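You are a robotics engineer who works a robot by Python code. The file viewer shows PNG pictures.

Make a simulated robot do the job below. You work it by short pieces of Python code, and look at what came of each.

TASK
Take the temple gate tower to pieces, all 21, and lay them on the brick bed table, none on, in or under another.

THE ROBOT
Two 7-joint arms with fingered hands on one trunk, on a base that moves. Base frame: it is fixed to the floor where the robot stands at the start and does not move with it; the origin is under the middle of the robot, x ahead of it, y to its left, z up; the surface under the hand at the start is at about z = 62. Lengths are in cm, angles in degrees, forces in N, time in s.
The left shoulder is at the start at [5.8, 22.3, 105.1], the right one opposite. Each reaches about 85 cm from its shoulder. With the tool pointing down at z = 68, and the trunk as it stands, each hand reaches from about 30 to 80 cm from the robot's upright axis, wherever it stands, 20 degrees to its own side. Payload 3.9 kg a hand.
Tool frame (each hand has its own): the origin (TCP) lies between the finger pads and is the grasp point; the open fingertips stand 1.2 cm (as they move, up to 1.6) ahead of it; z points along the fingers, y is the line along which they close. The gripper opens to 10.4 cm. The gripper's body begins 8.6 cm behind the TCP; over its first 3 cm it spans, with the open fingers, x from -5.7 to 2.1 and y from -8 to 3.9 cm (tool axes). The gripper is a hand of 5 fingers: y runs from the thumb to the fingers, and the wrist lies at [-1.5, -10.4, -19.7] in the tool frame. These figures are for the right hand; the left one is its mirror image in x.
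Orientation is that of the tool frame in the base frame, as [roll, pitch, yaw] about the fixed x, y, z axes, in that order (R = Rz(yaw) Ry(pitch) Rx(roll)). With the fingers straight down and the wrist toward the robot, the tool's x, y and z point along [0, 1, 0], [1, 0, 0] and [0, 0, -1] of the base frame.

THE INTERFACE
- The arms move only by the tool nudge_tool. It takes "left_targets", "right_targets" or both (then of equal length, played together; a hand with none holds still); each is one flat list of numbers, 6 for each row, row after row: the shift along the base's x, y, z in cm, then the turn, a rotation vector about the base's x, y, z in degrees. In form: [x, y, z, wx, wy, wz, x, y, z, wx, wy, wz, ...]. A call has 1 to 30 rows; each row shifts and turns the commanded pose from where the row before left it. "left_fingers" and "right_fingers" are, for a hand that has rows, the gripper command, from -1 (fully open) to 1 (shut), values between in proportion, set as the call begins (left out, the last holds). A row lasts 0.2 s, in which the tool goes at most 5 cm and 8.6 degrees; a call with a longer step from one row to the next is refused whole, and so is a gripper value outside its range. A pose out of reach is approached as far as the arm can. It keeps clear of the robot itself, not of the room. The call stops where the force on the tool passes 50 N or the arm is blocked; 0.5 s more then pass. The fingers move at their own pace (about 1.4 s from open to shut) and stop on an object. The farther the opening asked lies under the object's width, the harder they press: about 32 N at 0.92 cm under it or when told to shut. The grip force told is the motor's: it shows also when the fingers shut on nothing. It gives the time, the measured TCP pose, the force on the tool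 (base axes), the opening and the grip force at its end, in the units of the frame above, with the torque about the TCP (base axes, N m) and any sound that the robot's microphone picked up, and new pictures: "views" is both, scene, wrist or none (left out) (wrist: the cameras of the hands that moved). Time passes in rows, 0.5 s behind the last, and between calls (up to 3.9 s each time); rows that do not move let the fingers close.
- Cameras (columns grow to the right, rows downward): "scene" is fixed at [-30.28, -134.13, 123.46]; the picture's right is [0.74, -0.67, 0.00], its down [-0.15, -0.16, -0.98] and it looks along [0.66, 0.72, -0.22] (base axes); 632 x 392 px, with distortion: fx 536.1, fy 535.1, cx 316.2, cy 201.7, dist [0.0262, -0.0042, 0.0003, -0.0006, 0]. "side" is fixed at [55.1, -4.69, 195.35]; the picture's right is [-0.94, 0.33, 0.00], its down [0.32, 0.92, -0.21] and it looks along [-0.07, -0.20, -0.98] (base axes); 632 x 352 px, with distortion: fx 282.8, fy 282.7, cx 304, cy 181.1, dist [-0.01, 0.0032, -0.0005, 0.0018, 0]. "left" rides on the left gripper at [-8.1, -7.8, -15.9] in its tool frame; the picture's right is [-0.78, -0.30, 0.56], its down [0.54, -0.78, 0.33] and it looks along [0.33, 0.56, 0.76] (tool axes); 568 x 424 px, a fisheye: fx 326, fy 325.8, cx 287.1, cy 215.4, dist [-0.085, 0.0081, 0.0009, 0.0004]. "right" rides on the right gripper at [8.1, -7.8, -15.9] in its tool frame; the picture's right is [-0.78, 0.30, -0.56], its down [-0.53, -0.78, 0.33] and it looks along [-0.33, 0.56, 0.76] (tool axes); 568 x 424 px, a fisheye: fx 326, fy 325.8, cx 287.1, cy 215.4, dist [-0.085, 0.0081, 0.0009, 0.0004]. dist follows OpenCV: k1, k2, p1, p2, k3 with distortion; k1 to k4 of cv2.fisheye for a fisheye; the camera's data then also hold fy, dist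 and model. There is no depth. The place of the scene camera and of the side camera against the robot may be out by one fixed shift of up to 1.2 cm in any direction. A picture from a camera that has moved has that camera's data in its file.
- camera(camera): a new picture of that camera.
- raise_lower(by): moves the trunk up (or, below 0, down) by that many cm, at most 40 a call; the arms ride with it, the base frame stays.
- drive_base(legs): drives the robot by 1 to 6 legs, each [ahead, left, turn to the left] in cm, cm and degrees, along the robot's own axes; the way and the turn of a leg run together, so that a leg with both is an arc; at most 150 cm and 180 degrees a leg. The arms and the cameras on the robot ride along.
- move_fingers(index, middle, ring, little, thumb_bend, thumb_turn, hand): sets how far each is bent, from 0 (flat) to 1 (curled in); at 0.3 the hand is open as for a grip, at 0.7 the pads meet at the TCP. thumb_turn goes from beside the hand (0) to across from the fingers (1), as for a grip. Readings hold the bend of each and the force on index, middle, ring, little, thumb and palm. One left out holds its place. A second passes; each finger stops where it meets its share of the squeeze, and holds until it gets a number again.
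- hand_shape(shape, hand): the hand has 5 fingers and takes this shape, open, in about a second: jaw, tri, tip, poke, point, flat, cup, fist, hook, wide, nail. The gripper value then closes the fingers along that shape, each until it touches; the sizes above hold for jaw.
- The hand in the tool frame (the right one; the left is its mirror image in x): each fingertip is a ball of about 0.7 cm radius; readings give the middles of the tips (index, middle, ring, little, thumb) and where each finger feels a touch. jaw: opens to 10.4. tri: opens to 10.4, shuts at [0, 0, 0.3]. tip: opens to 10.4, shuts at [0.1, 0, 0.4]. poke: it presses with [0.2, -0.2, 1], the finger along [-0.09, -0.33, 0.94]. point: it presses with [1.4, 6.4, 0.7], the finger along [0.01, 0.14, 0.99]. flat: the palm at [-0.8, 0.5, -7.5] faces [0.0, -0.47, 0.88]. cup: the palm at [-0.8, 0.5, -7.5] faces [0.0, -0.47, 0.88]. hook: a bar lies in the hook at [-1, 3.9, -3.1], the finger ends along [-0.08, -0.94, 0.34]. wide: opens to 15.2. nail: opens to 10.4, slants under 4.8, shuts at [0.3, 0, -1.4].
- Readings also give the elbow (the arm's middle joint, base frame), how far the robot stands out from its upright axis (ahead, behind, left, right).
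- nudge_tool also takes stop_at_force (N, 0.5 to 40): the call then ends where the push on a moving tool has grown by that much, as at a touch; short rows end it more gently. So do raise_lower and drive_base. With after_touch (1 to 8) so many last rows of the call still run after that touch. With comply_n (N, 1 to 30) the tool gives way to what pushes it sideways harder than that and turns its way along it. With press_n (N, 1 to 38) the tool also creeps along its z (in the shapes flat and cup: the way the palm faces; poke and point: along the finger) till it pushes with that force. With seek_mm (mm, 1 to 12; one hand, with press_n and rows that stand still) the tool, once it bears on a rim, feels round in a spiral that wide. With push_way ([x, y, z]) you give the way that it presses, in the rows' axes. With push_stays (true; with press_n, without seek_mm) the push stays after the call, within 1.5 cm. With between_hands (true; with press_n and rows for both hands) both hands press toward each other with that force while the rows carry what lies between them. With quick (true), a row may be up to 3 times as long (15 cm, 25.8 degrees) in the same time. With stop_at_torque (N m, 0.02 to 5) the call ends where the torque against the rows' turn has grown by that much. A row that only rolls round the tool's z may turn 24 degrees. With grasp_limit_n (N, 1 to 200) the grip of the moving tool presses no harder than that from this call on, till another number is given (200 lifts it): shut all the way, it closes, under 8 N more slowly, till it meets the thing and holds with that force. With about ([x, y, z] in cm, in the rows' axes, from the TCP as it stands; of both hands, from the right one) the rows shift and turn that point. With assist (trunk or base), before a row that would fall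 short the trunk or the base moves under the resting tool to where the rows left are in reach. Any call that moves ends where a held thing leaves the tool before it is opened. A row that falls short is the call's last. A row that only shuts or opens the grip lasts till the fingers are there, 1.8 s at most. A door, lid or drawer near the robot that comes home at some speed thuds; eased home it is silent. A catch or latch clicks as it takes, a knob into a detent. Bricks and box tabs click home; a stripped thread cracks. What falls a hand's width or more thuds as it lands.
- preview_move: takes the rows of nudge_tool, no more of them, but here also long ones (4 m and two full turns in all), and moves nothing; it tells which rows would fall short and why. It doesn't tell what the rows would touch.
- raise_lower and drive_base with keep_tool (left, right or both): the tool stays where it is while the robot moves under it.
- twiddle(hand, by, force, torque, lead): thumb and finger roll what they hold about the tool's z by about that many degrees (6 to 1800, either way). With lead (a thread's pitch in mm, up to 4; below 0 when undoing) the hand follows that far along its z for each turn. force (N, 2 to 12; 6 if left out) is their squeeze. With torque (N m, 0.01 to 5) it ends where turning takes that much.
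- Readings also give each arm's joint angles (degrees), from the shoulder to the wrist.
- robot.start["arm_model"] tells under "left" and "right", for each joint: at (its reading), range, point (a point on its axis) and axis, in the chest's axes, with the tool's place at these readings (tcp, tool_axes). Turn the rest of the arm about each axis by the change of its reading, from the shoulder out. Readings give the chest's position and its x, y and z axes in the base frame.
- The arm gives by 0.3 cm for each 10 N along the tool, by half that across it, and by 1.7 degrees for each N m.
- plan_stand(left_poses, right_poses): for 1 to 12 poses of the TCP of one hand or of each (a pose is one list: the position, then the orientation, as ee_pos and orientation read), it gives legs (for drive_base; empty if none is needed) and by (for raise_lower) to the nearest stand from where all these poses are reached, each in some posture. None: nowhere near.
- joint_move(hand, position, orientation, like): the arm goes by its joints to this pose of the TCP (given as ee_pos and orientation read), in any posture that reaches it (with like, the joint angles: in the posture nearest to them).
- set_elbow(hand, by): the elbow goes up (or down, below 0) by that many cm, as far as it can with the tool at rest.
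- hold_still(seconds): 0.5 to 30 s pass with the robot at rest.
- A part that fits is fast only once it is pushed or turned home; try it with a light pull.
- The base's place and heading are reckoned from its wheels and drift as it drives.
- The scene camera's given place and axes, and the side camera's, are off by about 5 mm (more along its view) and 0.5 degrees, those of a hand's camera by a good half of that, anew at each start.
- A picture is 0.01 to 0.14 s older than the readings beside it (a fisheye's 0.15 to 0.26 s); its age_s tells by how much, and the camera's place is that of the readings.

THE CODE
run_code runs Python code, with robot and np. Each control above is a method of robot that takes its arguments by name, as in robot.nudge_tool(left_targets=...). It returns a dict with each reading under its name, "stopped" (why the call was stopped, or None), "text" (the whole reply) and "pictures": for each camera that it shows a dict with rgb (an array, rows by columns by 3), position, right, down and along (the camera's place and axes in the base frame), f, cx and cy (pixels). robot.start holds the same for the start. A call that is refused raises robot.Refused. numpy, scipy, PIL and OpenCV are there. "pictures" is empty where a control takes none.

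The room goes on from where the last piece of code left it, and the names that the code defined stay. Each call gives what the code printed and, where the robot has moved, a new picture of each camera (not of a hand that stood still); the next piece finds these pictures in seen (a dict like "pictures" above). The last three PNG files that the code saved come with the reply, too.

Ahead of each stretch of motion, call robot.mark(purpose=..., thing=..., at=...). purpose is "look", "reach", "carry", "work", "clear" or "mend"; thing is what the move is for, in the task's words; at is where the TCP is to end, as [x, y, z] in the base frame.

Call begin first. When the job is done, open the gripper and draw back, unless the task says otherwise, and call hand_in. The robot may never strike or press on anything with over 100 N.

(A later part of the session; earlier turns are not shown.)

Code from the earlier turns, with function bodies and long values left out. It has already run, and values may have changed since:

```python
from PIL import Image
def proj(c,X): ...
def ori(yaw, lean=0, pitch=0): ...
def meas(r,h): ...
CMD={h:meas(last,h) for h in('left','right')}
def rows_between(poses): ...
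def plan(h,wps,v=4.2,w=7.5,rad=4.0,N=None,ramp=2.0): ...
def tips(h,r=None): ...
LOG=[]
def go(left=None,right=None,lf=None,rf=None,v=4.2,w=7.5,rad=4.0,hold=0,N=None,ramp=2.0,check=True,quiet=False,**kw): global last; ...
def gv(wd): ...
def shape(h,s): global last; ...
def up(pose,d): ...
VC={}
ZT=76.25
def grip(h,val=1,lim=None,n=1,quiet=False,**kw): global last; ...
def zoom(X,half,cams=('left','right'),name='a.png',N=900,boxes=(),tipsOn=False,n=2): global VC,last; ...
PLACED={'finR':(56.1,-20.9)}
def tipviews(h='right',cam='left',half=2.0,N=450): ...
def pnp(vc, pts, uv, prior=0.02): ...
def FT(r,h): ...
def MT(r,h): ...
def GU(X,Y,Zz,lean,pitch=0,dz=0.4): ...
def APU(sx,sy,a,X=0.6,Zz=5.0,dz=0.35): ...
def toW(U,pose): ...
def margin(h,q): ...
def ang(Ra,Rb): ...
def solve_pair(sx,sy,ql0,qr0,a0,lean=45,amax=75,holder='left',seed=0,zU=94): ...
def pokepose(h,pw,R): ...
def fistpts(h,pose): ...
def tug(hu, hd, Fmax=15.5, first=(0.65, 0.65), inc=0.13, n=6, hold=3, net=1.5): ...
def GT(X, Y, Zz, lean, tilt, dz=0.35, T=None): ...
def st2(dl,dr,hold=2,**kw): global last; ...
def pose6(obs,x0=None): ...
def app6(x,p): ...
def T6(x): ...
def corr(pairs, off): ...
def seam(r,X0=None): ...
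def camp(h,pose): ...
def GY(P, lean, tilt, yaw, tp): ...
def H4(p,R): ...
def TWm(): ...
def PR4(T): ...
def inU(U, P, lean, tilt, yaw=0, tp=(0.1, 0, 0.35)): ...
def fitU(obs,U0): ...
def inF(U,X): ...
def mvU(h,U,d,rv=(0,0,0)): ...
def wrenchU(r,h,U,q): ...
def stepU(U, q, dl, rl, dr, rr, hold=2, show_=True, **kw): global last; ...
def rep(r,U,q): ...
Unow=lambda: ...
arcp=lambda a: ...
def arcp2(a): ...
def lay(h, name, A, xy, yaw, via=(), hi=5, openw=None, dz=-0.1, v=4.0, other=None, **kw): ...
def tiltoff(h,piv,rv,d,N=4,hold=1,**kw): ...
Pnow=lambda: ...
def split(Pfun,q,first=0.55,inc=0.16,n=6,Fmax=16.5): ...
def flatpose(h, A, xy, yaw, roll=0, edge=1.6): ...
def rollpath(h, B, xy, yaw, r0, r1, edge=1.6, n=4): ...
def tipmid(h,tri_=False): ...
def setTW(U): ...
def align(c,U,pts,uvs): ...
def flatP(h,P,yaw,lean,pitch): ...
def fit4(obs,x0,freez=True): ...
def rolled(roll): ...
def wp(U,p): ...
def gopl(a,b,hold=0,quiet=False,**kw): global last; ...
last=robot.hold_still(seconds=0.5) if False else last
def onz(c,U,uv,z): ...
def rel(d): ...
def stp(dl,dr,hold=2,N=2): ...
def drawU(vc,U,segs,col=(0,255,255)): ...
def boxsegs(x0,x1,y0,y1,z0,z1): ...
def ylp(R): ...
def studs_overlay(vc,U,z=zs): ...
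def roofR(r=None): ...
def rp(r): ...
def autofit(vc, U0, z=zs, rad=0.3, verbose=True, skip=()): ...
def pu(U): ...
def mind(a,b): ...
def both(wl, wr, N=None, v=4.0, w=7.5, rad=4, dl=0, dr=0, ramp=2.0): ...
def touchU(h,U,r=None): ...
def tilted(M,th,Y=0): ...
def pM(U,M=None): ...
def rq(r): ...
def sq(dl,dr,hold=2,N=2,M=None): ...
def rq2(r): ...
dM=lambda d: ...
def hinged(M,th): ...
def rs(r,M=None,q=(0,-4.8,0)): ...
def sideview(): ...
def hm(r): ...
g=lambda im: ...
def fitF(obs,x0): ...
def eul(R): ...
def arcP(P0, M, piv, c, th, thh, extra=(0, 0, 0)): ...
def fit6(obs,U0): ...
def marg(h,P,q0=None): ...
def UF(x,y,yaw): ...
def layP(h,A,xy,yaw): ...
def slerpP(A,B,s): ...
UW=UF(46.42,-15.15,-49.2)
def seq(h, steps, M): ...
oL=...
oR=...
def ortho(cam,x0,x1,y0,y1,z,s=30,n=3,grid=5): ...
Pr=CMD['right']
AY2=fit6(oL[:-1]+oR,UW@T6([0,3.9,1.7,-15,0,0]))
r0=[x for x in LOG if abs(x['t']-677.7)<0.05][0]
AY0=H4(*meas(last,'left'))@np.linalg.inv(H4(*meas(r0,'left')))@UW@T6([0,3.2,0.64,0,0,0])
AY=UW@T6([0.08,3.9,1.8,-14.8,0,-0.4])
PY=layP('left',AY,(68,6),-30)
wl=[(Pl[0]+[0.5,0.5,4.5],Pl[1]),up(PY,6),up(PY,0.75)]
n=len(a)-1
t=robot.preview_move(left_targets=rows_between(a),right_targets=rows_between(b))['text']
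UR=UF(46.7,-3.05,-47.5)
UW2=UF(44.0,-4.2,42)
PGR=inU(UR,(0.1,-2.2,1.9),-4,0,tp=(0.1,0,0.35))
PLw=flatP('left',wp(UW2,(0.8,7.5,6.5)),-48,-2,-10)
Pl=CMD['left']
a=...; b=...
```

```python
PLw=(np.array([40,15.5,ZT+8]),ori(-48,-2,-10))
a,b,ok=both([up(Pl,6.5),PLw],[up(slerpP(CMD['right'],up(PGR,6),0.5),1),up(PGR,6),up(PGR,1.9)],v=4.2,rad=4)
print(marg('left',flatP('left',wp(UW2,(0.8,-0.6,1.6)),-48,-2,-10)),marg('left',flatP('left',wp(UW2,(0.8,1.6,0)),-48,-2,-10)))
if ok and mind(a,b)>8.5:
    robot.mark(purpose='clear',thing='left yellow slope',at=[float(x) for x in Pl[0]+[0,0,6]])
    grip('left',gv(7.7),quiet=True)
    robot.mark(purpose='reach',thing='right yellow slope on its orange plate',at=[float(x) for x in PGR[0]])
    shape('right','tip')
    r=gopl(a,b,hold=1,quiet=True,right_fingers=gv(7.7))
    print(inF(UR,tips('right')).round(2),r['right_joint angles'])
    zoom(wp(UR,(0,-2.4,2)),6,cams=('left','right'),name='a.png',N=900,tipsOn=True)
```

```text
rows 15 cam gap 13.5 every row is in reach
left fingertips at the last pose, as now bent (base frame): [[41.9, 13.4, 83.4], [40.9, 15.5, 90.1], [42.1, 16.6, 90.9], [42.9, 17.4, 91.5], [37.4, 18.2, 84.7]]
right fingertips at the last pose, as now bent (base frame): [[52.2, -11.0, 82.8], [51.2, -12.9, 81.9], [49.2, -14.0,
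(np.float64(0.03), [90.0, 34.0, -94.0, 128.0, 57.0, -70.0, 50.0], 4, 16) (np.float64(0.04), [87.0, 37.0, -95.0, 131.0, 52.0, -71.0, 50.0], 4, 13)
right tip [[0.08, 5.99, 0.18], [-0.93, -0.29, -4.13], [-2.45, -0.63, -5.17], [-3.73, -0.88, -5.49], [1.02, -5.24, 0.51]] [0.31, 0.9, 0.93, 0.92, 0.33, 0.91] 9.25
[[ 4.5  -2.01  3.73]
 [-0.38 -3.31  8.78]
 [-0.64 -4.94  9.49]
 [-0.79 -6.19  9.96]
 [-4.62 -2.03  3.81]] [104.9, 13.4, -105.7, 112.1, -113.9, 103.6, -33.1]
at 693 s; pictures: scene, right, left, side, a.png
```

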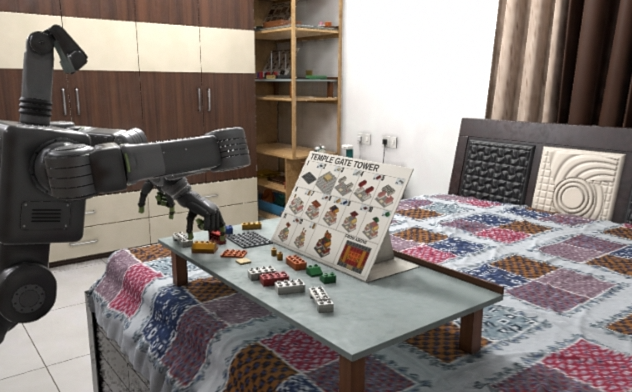

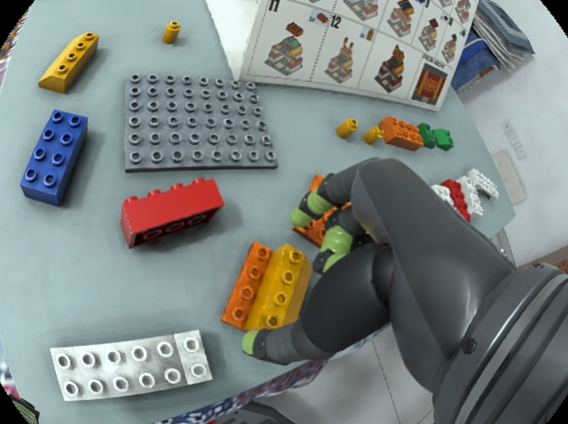

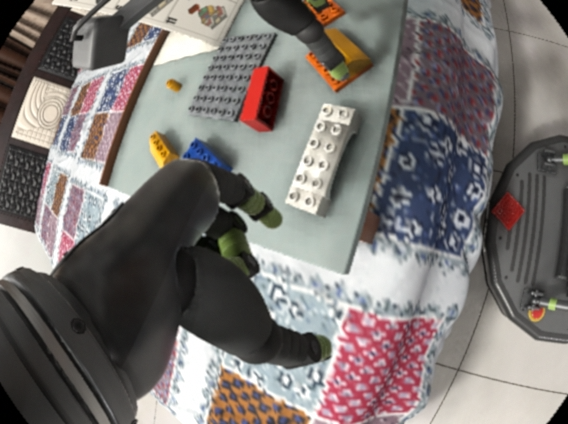

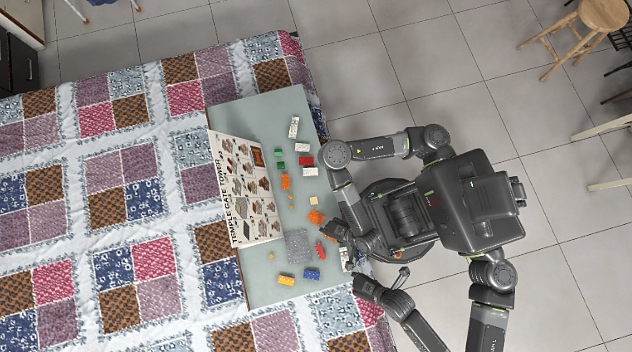

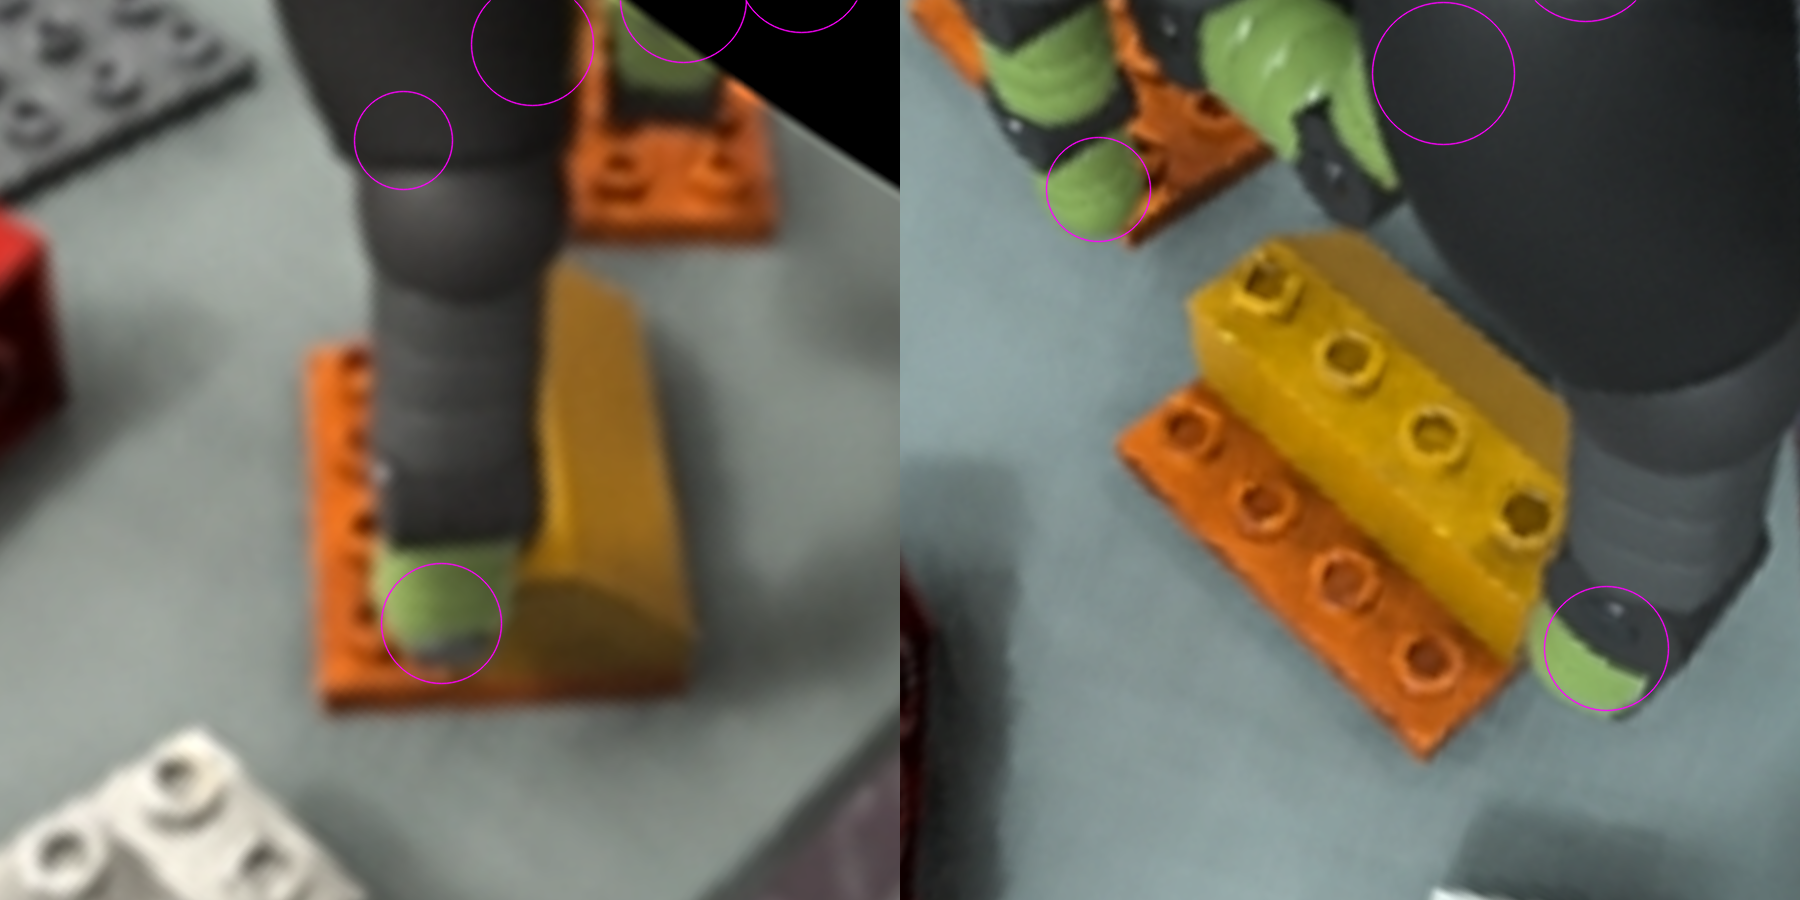

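```python
vl,vr=VC['left'],VC['right']
offR=np.array([6,0])
oR=[(vr,p,np.array(uv)+offR) for p,uv in[((2.4,-2.4,2.99),(366,280)),((0.8,-2.4,2.99),(449,355)),((-0.8,-2.4,2.99),(533,432)),((-2.4,-2.4,2.99),(626,514)),((3.2,-1.6,2.56),(288,300)),((3.2,0,0.64),(215,440)),((-3.2,0,0),(526,765)),((2.4,-.8,1.07),(289,426)),((.8,-.8,1.07),(363,500)),((-.8,-.8,1.07),(443,578)),((-2.4,-.8,1.07),(526,657))]]
oL=[(vl,(-3.2,0,0),(326,714)),(vl,(-3.2,-4.8,0),(688,697)),(vl,(3.2,0,0.64),(305,353)),(vl,(-3.2,-4.8,1.05),(697,634))]
A=fit4(oR,(46.7,-3,-47.5,0),False); B=fit4(oL,(46.7,-3,-47.5,0),False); D=fit4(oR,(46.7,-3,-47.5,0),True)
for U in(A,B): print(inF(U,tips('right'))[[0,4]].round(2).tolist())
```

```text
fit [ 46.07  -3.3  -47.35   0.  ] rms 1.5
  fit [ 46.55  -3.69 -46.14   0.  ] rms 3.2
  fit [ 46.07  -3.32 -47.33  -0.03] rms 1.5
[[4.73, -1.39, 3.73], [-4.39, -1.39, 3.81]]
[[4.09, -1.56, 3.73], [-5.03, -1.37, 3.81]]
at 693 s; pictures: none, as the robot has not moved
```

```python
UR=UF(46.15,-3.42,-47.1)
PGR=inU(UR,(0.1,-2.15,1.85),-4,0)
r=go(right=[up(PGR,0.9),PGR],N=5,rad=0.5,quiet=True)
print(inF(UR,tips('right'))[[0,4]].round(2).tolist(),r['right_finger forces'])
r=grip('right',1,lim=9,n=2,quiet=True)
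print(r['right_wrist_force'],r['right_finger forces'],r['right_grip_width'],inF(UR,tips('right'))[[0,4]].round(2).tolist(),touchU('right',UR))
zoom(wp(UR,(0,-2.4,2)),6,cams=('left','right'),name='a.png',N=900,tipsOn=True)
```

```text
[[4.56, -2.13, 1.84], [-4.56, -2.07, 1.92]] [0.0, 0.0, 0.0, 0.0, 0.1, 0.0]
[1.3, -0.9, -0.6] [7.9, 0.0, 0.0, 0.0, 7.9, 0.0] 5.92 [[3.8, -2.19, 1.87], [-3.54, -2.11, 1.99]] [[3.2, -2.23, 1.85], None, None, None, [-2.99, -2.15, 1.92]]
at 696 s; pictures: scene, right, side, a.png
```

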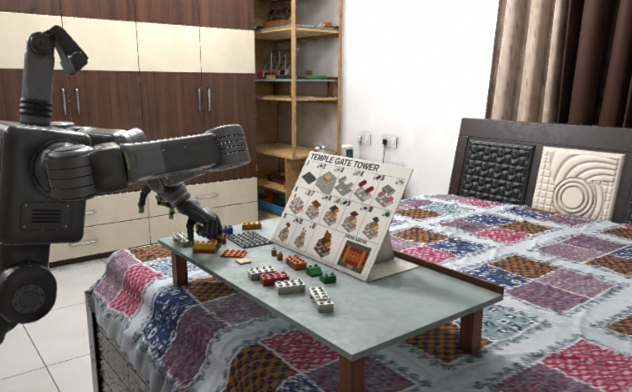

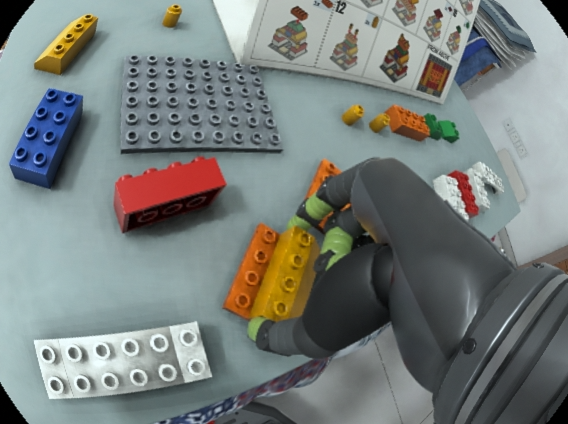

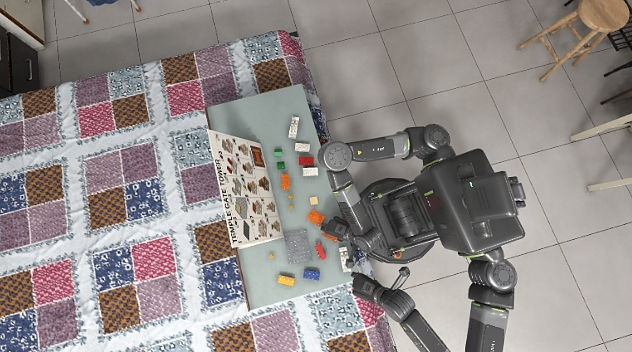

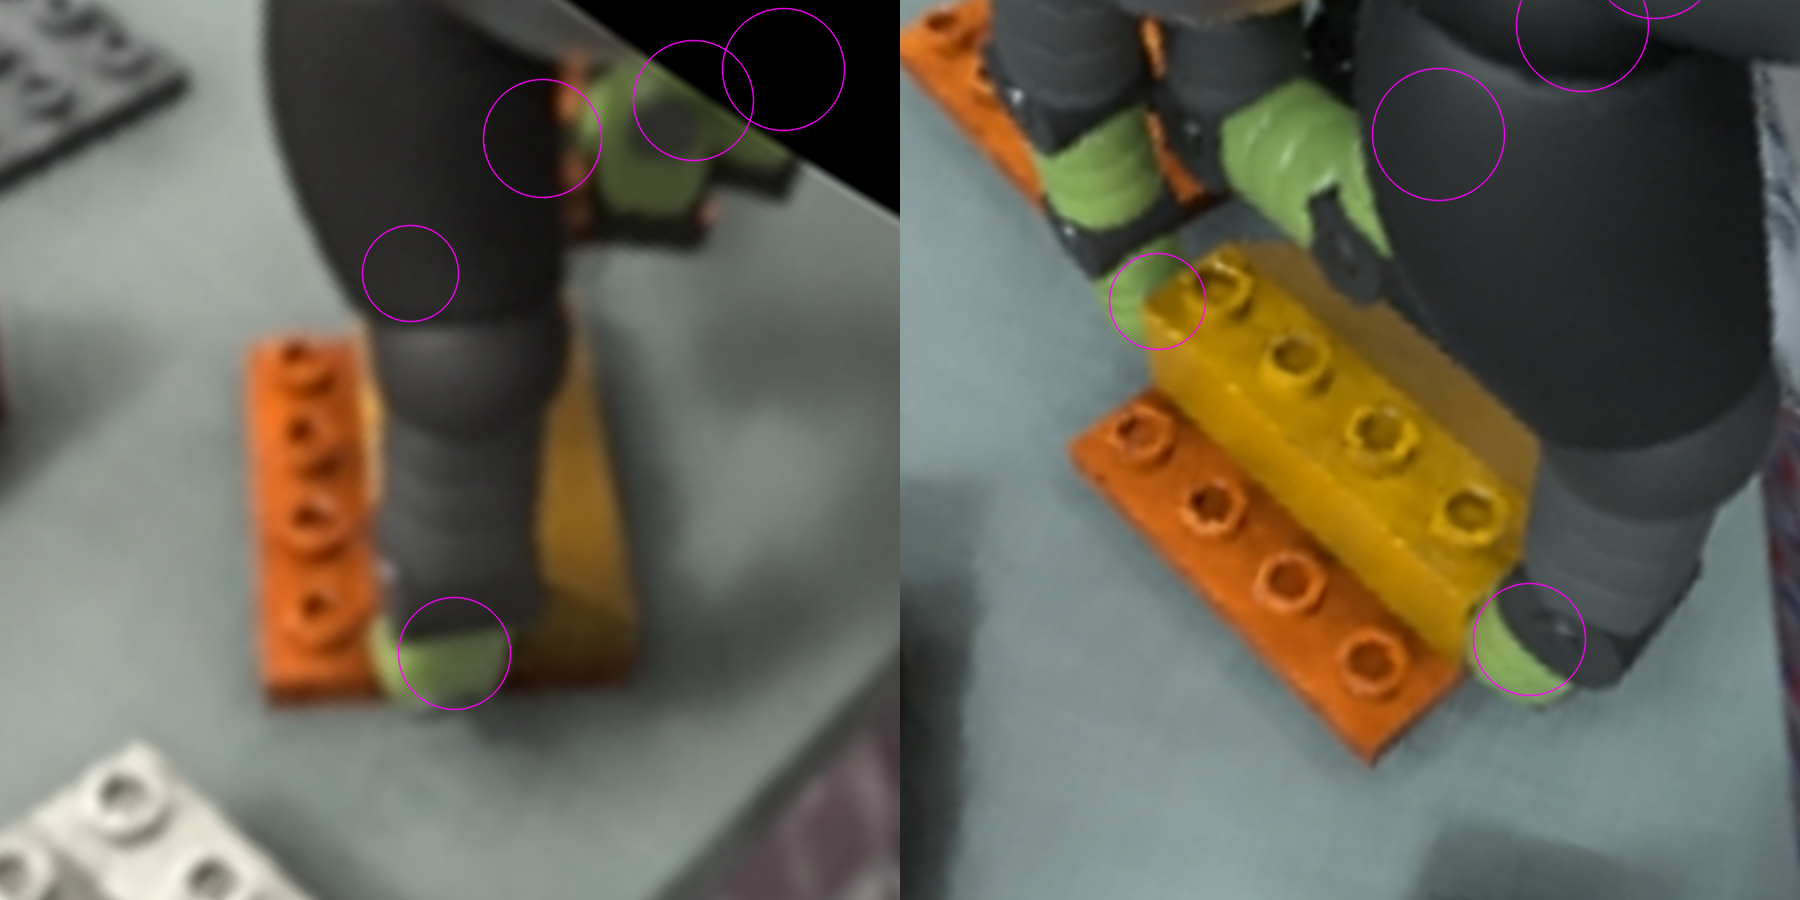

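```python
vr=VC['right']
oR=[(vr,p,np.array(uv)+offR) for p,uv in[((2.4,-2.4,2.99),(318,284)),((0.8,-2.4,2.99),(396,356)),((-0.8,-2.4,2.99),(481,432)),((-2.4,-2.4,2.99),(571,511)),((3.2,-1.6,2.56),(243,303)),((3.2,0,0.64),(168,445)),((-3.2,0,0),(471,769)),((2.4,-.8,1.07),(239,429)),((.8,-.8,1.07),(312,503)),((-.8,-.8,1.07),(390,579)),((-2.4,-.8,1.07),(472,660))]]
AR=fit4(oR,(46.2,-3.4,-47.5,0),False); print(touchU('right',AR))
PW=layP('right',AR,(44.0,-4.2),42); print(PW[0],ylp(PW[1]))
Pr=CMD['right']
wr=[up(slerpP(Pr,PW,0.05),1.2),up(slerpP(Pr,PW,0.95),1.2),up(PW,-0.08)]
PLh=flatP('left',wp(UW2,(0.8,-0.1,2.7)),-48,-2,-10)
a,b,ok=both([flatP('left',wp(UW2,(1.2,2.5,6.0)),-48,-2,-10),PLh],wr,v=2.5,dl=9,rad=2)
print([(x[0]-[0,0,ZT]).round(1).tolist() for x in a])
if ok and mind(a,b)>8.5:
    robot.mark(purpose='carry',thing='right yellow slope on its orange plate',at=[float(x) for x in PW[0]])
    shape('left','flat')
    r=gopl(a,b,hold=1,quiet=True)
    def rs2(r,M,q=(0,-4.8,0.64)):
        Fl,Ml=wrenchU(r,'left',M,q); Fr,Mr=wrenchU(r,'right',M,q)
        print('t',r['t'],r.get('heard',''),r['stopped'] or '','| L',Fl.round(1),Ml.round(),r['left_finger forces'][:5],'| R',Fr.round(1),Mr.round(),r['right_finger forces'][:5])
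        print('    Ltips',inF(M,tips('left',r))[[0,1,2,3]].round(2).tolist(),'Ltouch',touchU('left',M,r)[:4],'Rtips',inF(M,tips('right',r))[[0,4]].round(2).tolist(),'Rtouch',touchU('right',M,r))
    rs2(r,UW2)
    zoom(wp(UW2,(0,-1.5,1.5)),5.5,cams=('left','right'),name='a.png',N=900,tipsOn=True)
```

```text
fit [ 46.24  -3.68 -47.87   0.  ] rms 1.6
[[2.98, -2.08, 1.85], None, None, None, [-3.21, -2.08, 1.92]]
[45.29 -5.84 78.5 ] [42.7 -4.  -0. ]
rows 17 cam gap 10.9 every row is in reach
left fingertips at the last pose, as now bent (base frame): [[39.5, 0.5, 77.8], [37.3, 3.9, 83.7], [38.4, 5.0, 84.7], [39.2, 5.8, 85.3], [33.3, 7.1, 79.5]]
right fingertips at the last pose, as now bent (base frame): [[47.9, -3.1, 78.0], [45.9, -6.8, 83.4], [46.7, -8.3, 84.1], 
[[40.0, 15.5, 8.0], [40.0, 15.5, 8.0], [40.0, 15.5, 8.0], [40.0, 15.5, 8.0], [40.0, 15.5, 8.0], [40.0, 15.5, 8.0], [40.0, 15.5, 8.0], [40.0, 15.5, 8.0], [40.0, 15.5, 8.0], [40.0, 15.5, 8.0], [39.7, 15.0, 7.9], [38.9, 13.3, 7.5], [37.8, 11.1, 7.1], [36.8, 8.9, 6.6], [35.8, 6.7, 6.0], [35.8, 4.8, 4.5], [36.4, 3.9, 3.1], [36.6, 3.5, 2.6]]
left flat [[-1.13, 9.49, -2.24], [1.05, 10.28, -1.55], [3.22, 9.11, -1.77], [5.54, 6.74, -2.77], [-4.81, 5.33, -4.63]] [0.02, 0.03, 0.06, 0.16, 0.32, 0.09] 9.6
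t 701.3   | L [ 0.1 -0.2 -1. ] [-12.  -1.  -3.] [0.0, 0.0, 0.0, 0.1, 0.0] | R [ 0.6  1.  -1.9] [-6.  1. -4.] [8.2, 0.0, 0.0, 0.0, 8.2]
    Ltips [[-1.57, 1.01, 3.71], [0.74, 0.16, 3.1], [2.91, 0.89, 3.7], [5.03, 2.93, 5.4]] Ltouch [] Rtips [[3.68, -1.91, 1.88], [-3.66, -1.92, 2.0]] Rtouch [[3.18, -1.91, 1.85], None, None, None, [-3.09, -1.89, 1.94]]
at 701 s; pictures: scene, right, left, side, a.png
```

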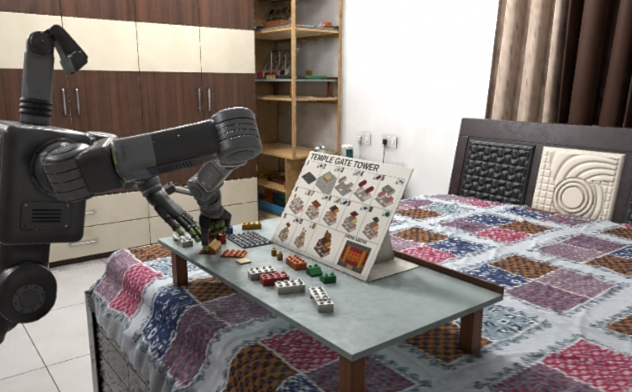

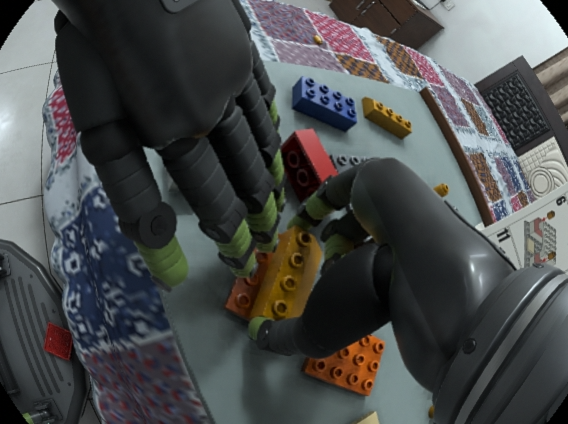

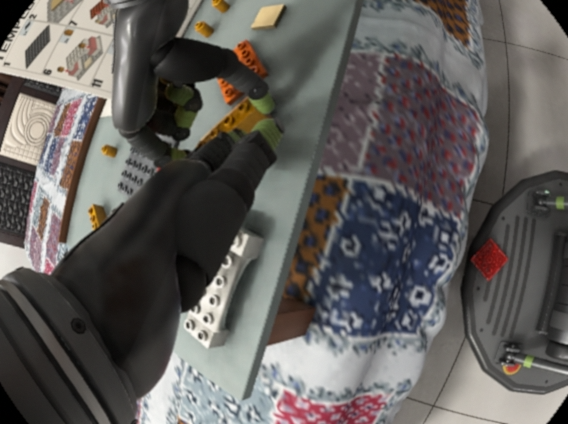

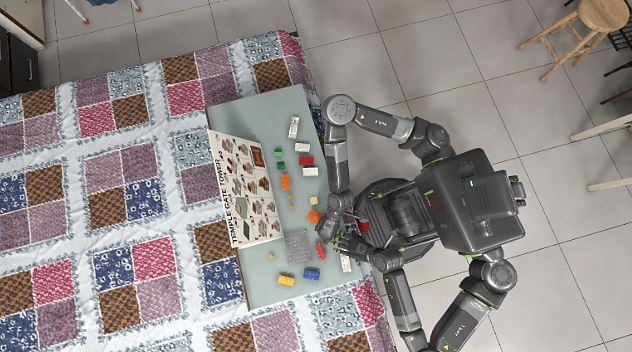

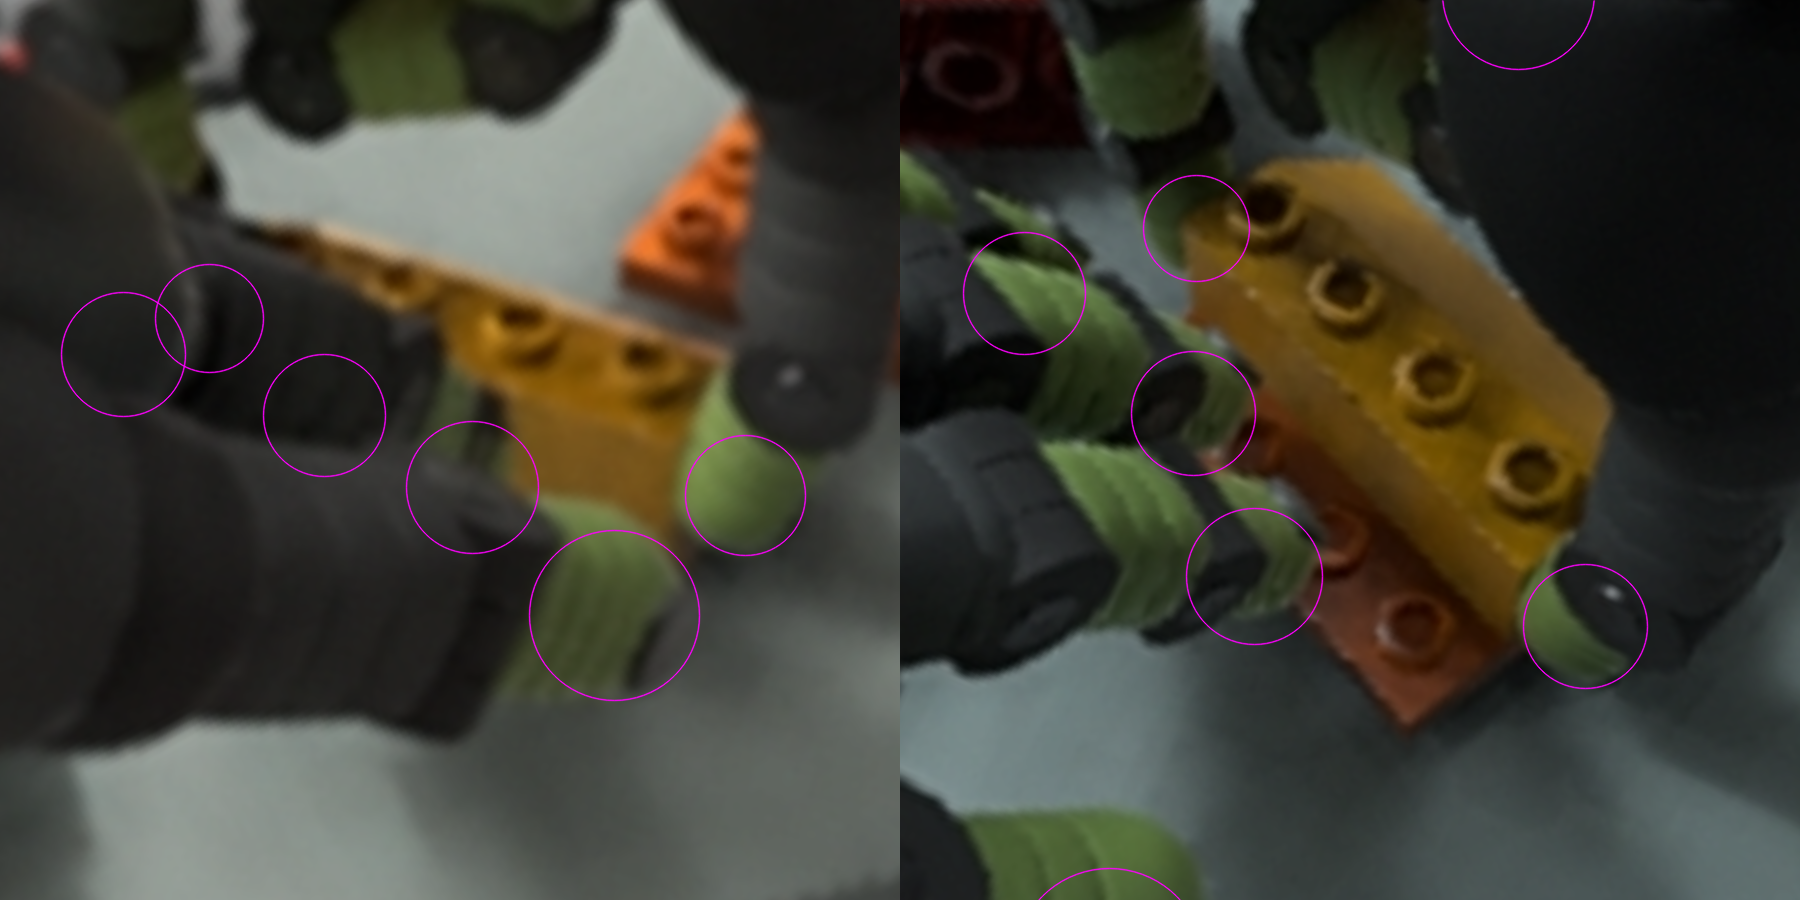

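```python
vr=VC['right']
oR=[(vr,p,np.array(uv)+offR) for p,uv in[((2.4,-2.4,2.99),(366,206)),((0.8,-2.4,2.99),(446,287)),((-0.8,-2.4,2.99),(535,375)),((-2.4,-2.4,2.99),(631,470)),((3.2,-1.6,2.56),(284,228)),((-3.2,0,0),(510,738)),((-2.4,-.8,1.07),(516,620))]]
UW2=fit4(oR,(44,-4.2,42,0),False); rs2(last,UW2)
tm=inF(UW2,tips('left'))[1]
d=np.array([0.85-tm[0],-0.5-tm[1],1.68-0.5-tm[2]]); print(d)
robot.mark(purpose='reach',thing='right orange plate',at=[float(x) for x in CMD['left'][0]+UW2[:3,:3]@d])
r=go(left=[(CMD['left'][0]+UW2[:3,:3]@d,CMD['left'][1])],N=5,hold=2,quiet=True)
rs2(r,UW2)
zoom(wp(UW2,(0,-1.5,1.5)),5.5,cams=('left','right'),name='a.png',N=900,tipsOn=True)
```

```text
fit [44.15 -4.09 42.79  0.  ] rms 3.9
t 701.3   | L [ 0.1 -0.2 -1. ] [-12.  -2.  -3.] [0.0, 0.0, 0.0, 0.1, 0.0] | R [ 0.6  0.9 -1.9] [-6.  1. -4.] [8.2, 0.0, 0.0, 0.0, 8.2]
    Ltips [[-1.74, 1.05, 3.71], [0.55, 0.17, 3.1], [2.73, 0.87, 3.7], [4.88, 2.88, 5.4]] Ltouch [] Rtips [[3.47, -1.94, 1.88], [-3.87, -1.85, 2.0]] Rtouch [[2.97, -1.93, 1.85], None, None, None, [-3.3, -1.83, 1.94]]
[ 0.3  -0.67 -1.92]
t 703.2   | L [  0.2  -7.4 -10.4] [-40.   8.  -8.] [0.0, 12.9, 0.1, 0.1, 0.0] | R [ 0.1  2.9 -2.3] [-10.  -2.   3.] [8.3, 0.0, 0.0, 0.0, 8.4]
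    Ltips [[-1.51, 0.29, 2.17], [0.78, -0.62, 1.59], [2.96, 0.09, 2.17], [5.12, 2.16, 3.8]] Ltouch [None, [0.75, -0.87, 1.25], None, None] Rtips [[3.46, -1.95, 1.86], [-3.88, -1.85, 2.0]] Rtouch [[3.0, -1.93, 1.85], None, None, None, [-3.35, -1.95, 1.97]]
at 703 s; pictures: scene, left, side, a.png
```

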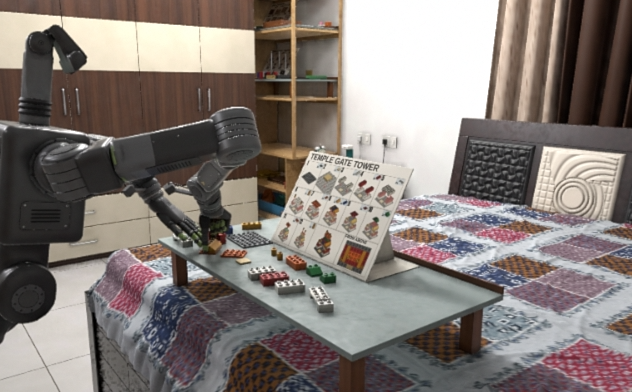

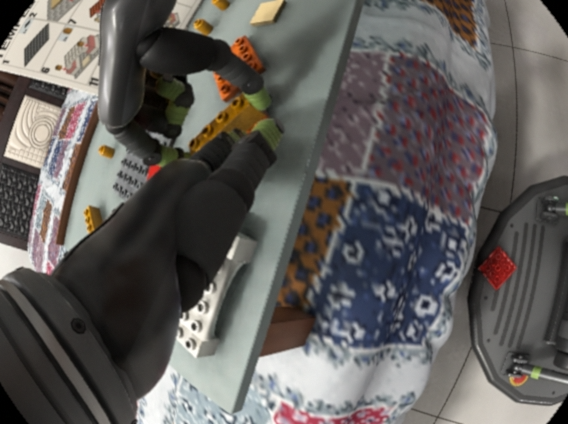

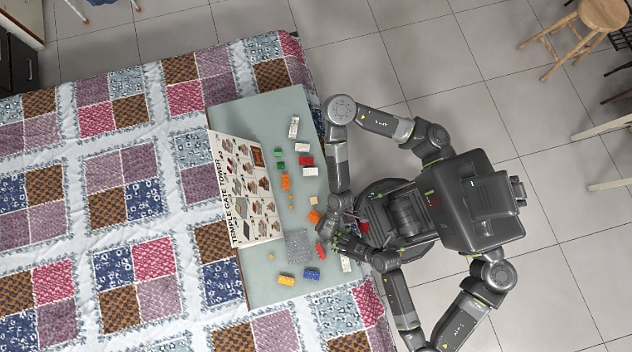

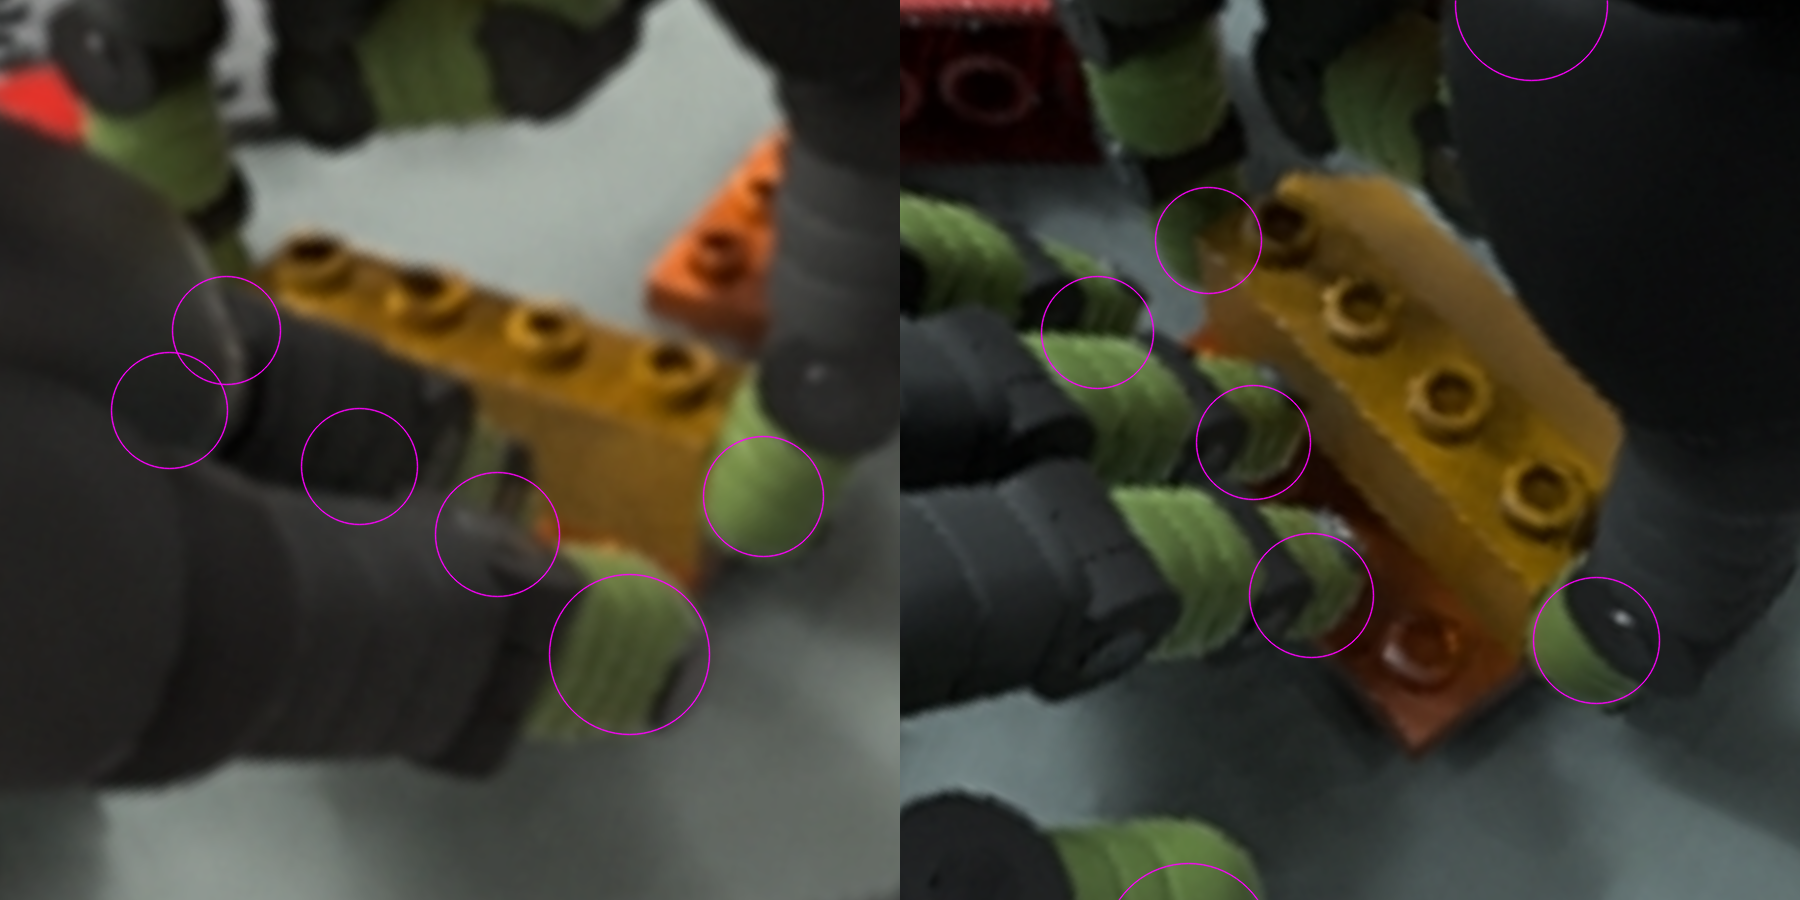

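```python
robot.mark(purpose='work',thing='right yellow slope',at=[float(x) for x in CMD['right'][0]+[0,0,1.0]])
r=go(right=[up(CMD['right'],0.05)],left=[(CMD['left'][0]+UW2[:3,:3]@np.array([0.0,0.65,-1.05]),CMD['left'][1])],N=4,hold=2,quiet=True,check=False,rf=1,grasp_limit_n=23)
rs2(r,UW2)
zoom(wp(UW2,(0,-1.5,1.5)),5.5,cams=('left','right'),name='a.png',N=900,tipsOn=True)
```

```text
t 704.9   | L [  0.5  -4.6 -13.8] [-49.  11.  -3.] [0.0, 16.8, 0.0, 0.0, 0.0] | R [ 0.7  2.6 -0.8] [-3. -7. -3.] [22.4, 0.1, 0.0, 0.1, 23.5]
    Ltips [[-1.37, 0.8, 1.71], [0.9, -0.65, 1.74], [3.1, 0.6, 1.74], [5.25, 2.7, 3.33]] Ltouch [None, [0.7, -0.64, 1.34], None, None] Rtips [[3.32, -1.97, 1.91], [-3.86, -1.9, 1.95]] Rtouch [[2.92, -2.0, 1.87], None, None, None, [-3.37, -1.91, 1.93]]
at 705 s; pictures: scene, right, left, side, a.png
```

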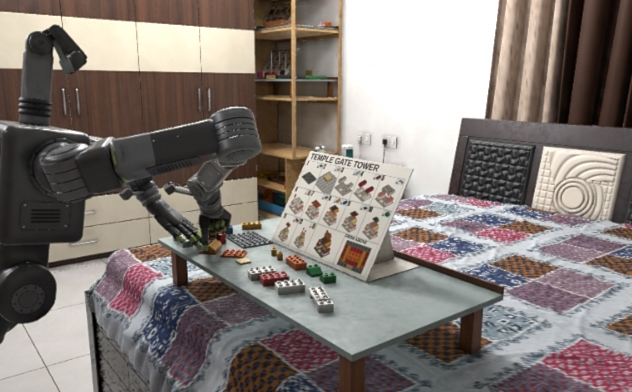

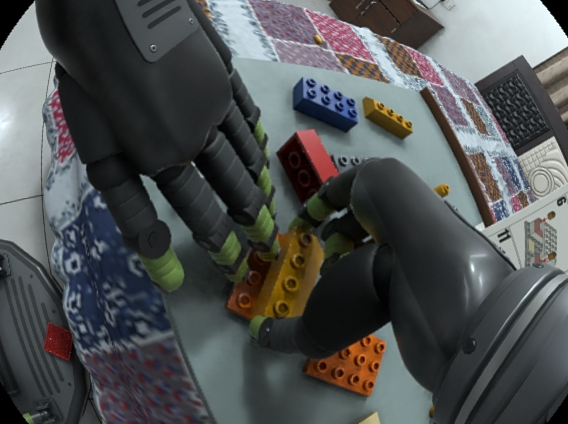

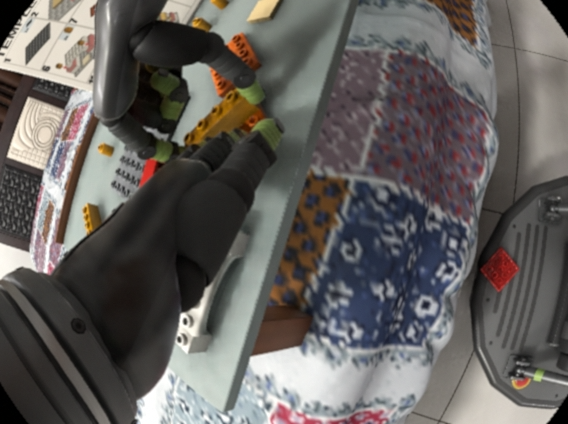

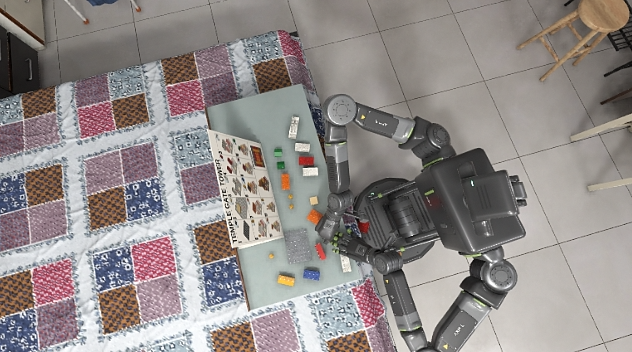

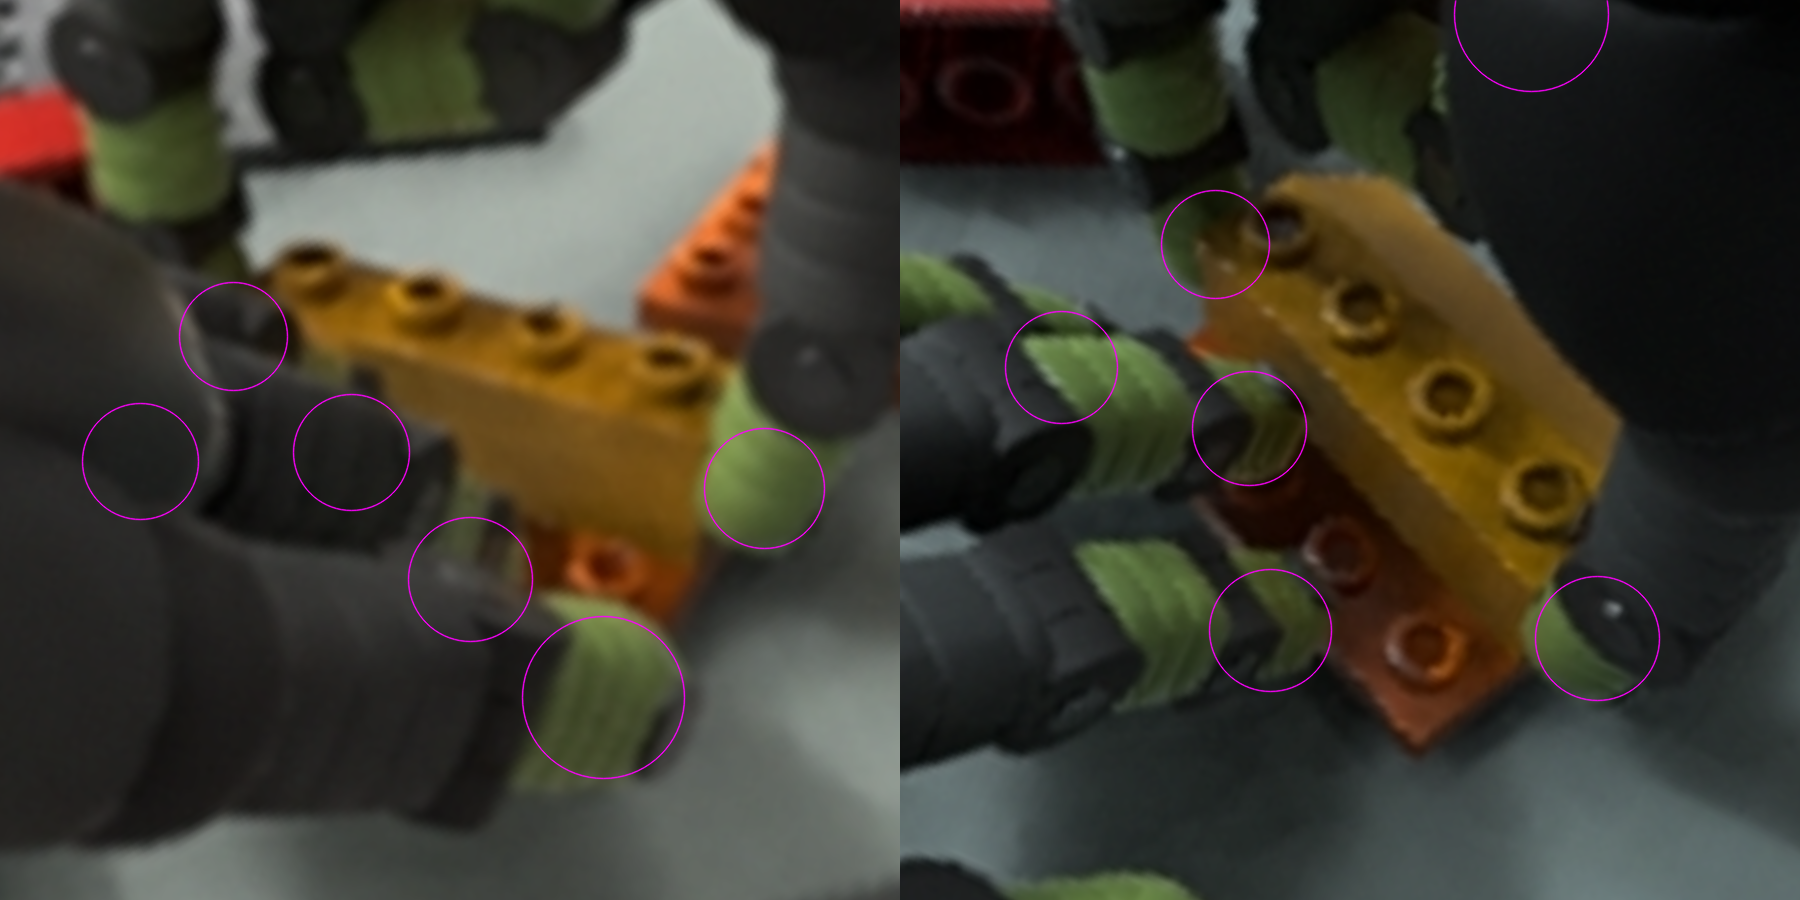

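```python
b=seq('right',[(3,(0,-0.2,0.05),0),(4,(0,-0.85,0.8),8),(4,(0,-0.2,0.6),7)],UW2)
a=seq('left',[(3,(0,0.7,-0.8),0),(4,(0,0.1,-0.1),0),(4,(0,-0.3,0.15),0)],UW2)
t=robot.preview_move(left_targets=rows_between(a),right_targets=rows_between(b))['text']; print(t[:30])
if 'every row' in t:
    r=gopl(a,b,hold=1,quiet=True)
    rs2(r,UW2)
    zoom(wp(UW2,(0,-1.5,1.5)),5.5,cams=('left','right'),name='a.png',N=900,tipsOn=True)
```

```text
every row is in reach
left fin
t 707.5 pop  | L [  0.6   5.7 -20.7] [-97.  17.  -9.] [0.0, 19.8, 0.0, 0.1, 0.1] | R [-0.5  0.1 -0.9] [-4. -1. -0.] [23.8, 0.0, 0.1, 0.0, 23.7]
    Ltips [[-1.42, 0.83, 1.64], [0.83, -0.56, 1.59], [3.05, 0.62, 1.68], [5.2, 2.76, 3.22]] Ltouch [None, [0.78, -0.52, 1.18], None, None] Rtips [[3.42, -3.21, 3.38], [-3.77, -3.34, 3.48]] Rtouch [[3.06, -3.17, 3.33], None, None, None, [-3.3, -3.33, 3.51]]
at 708 s; pictures: scene, right, left, side, a.png
```

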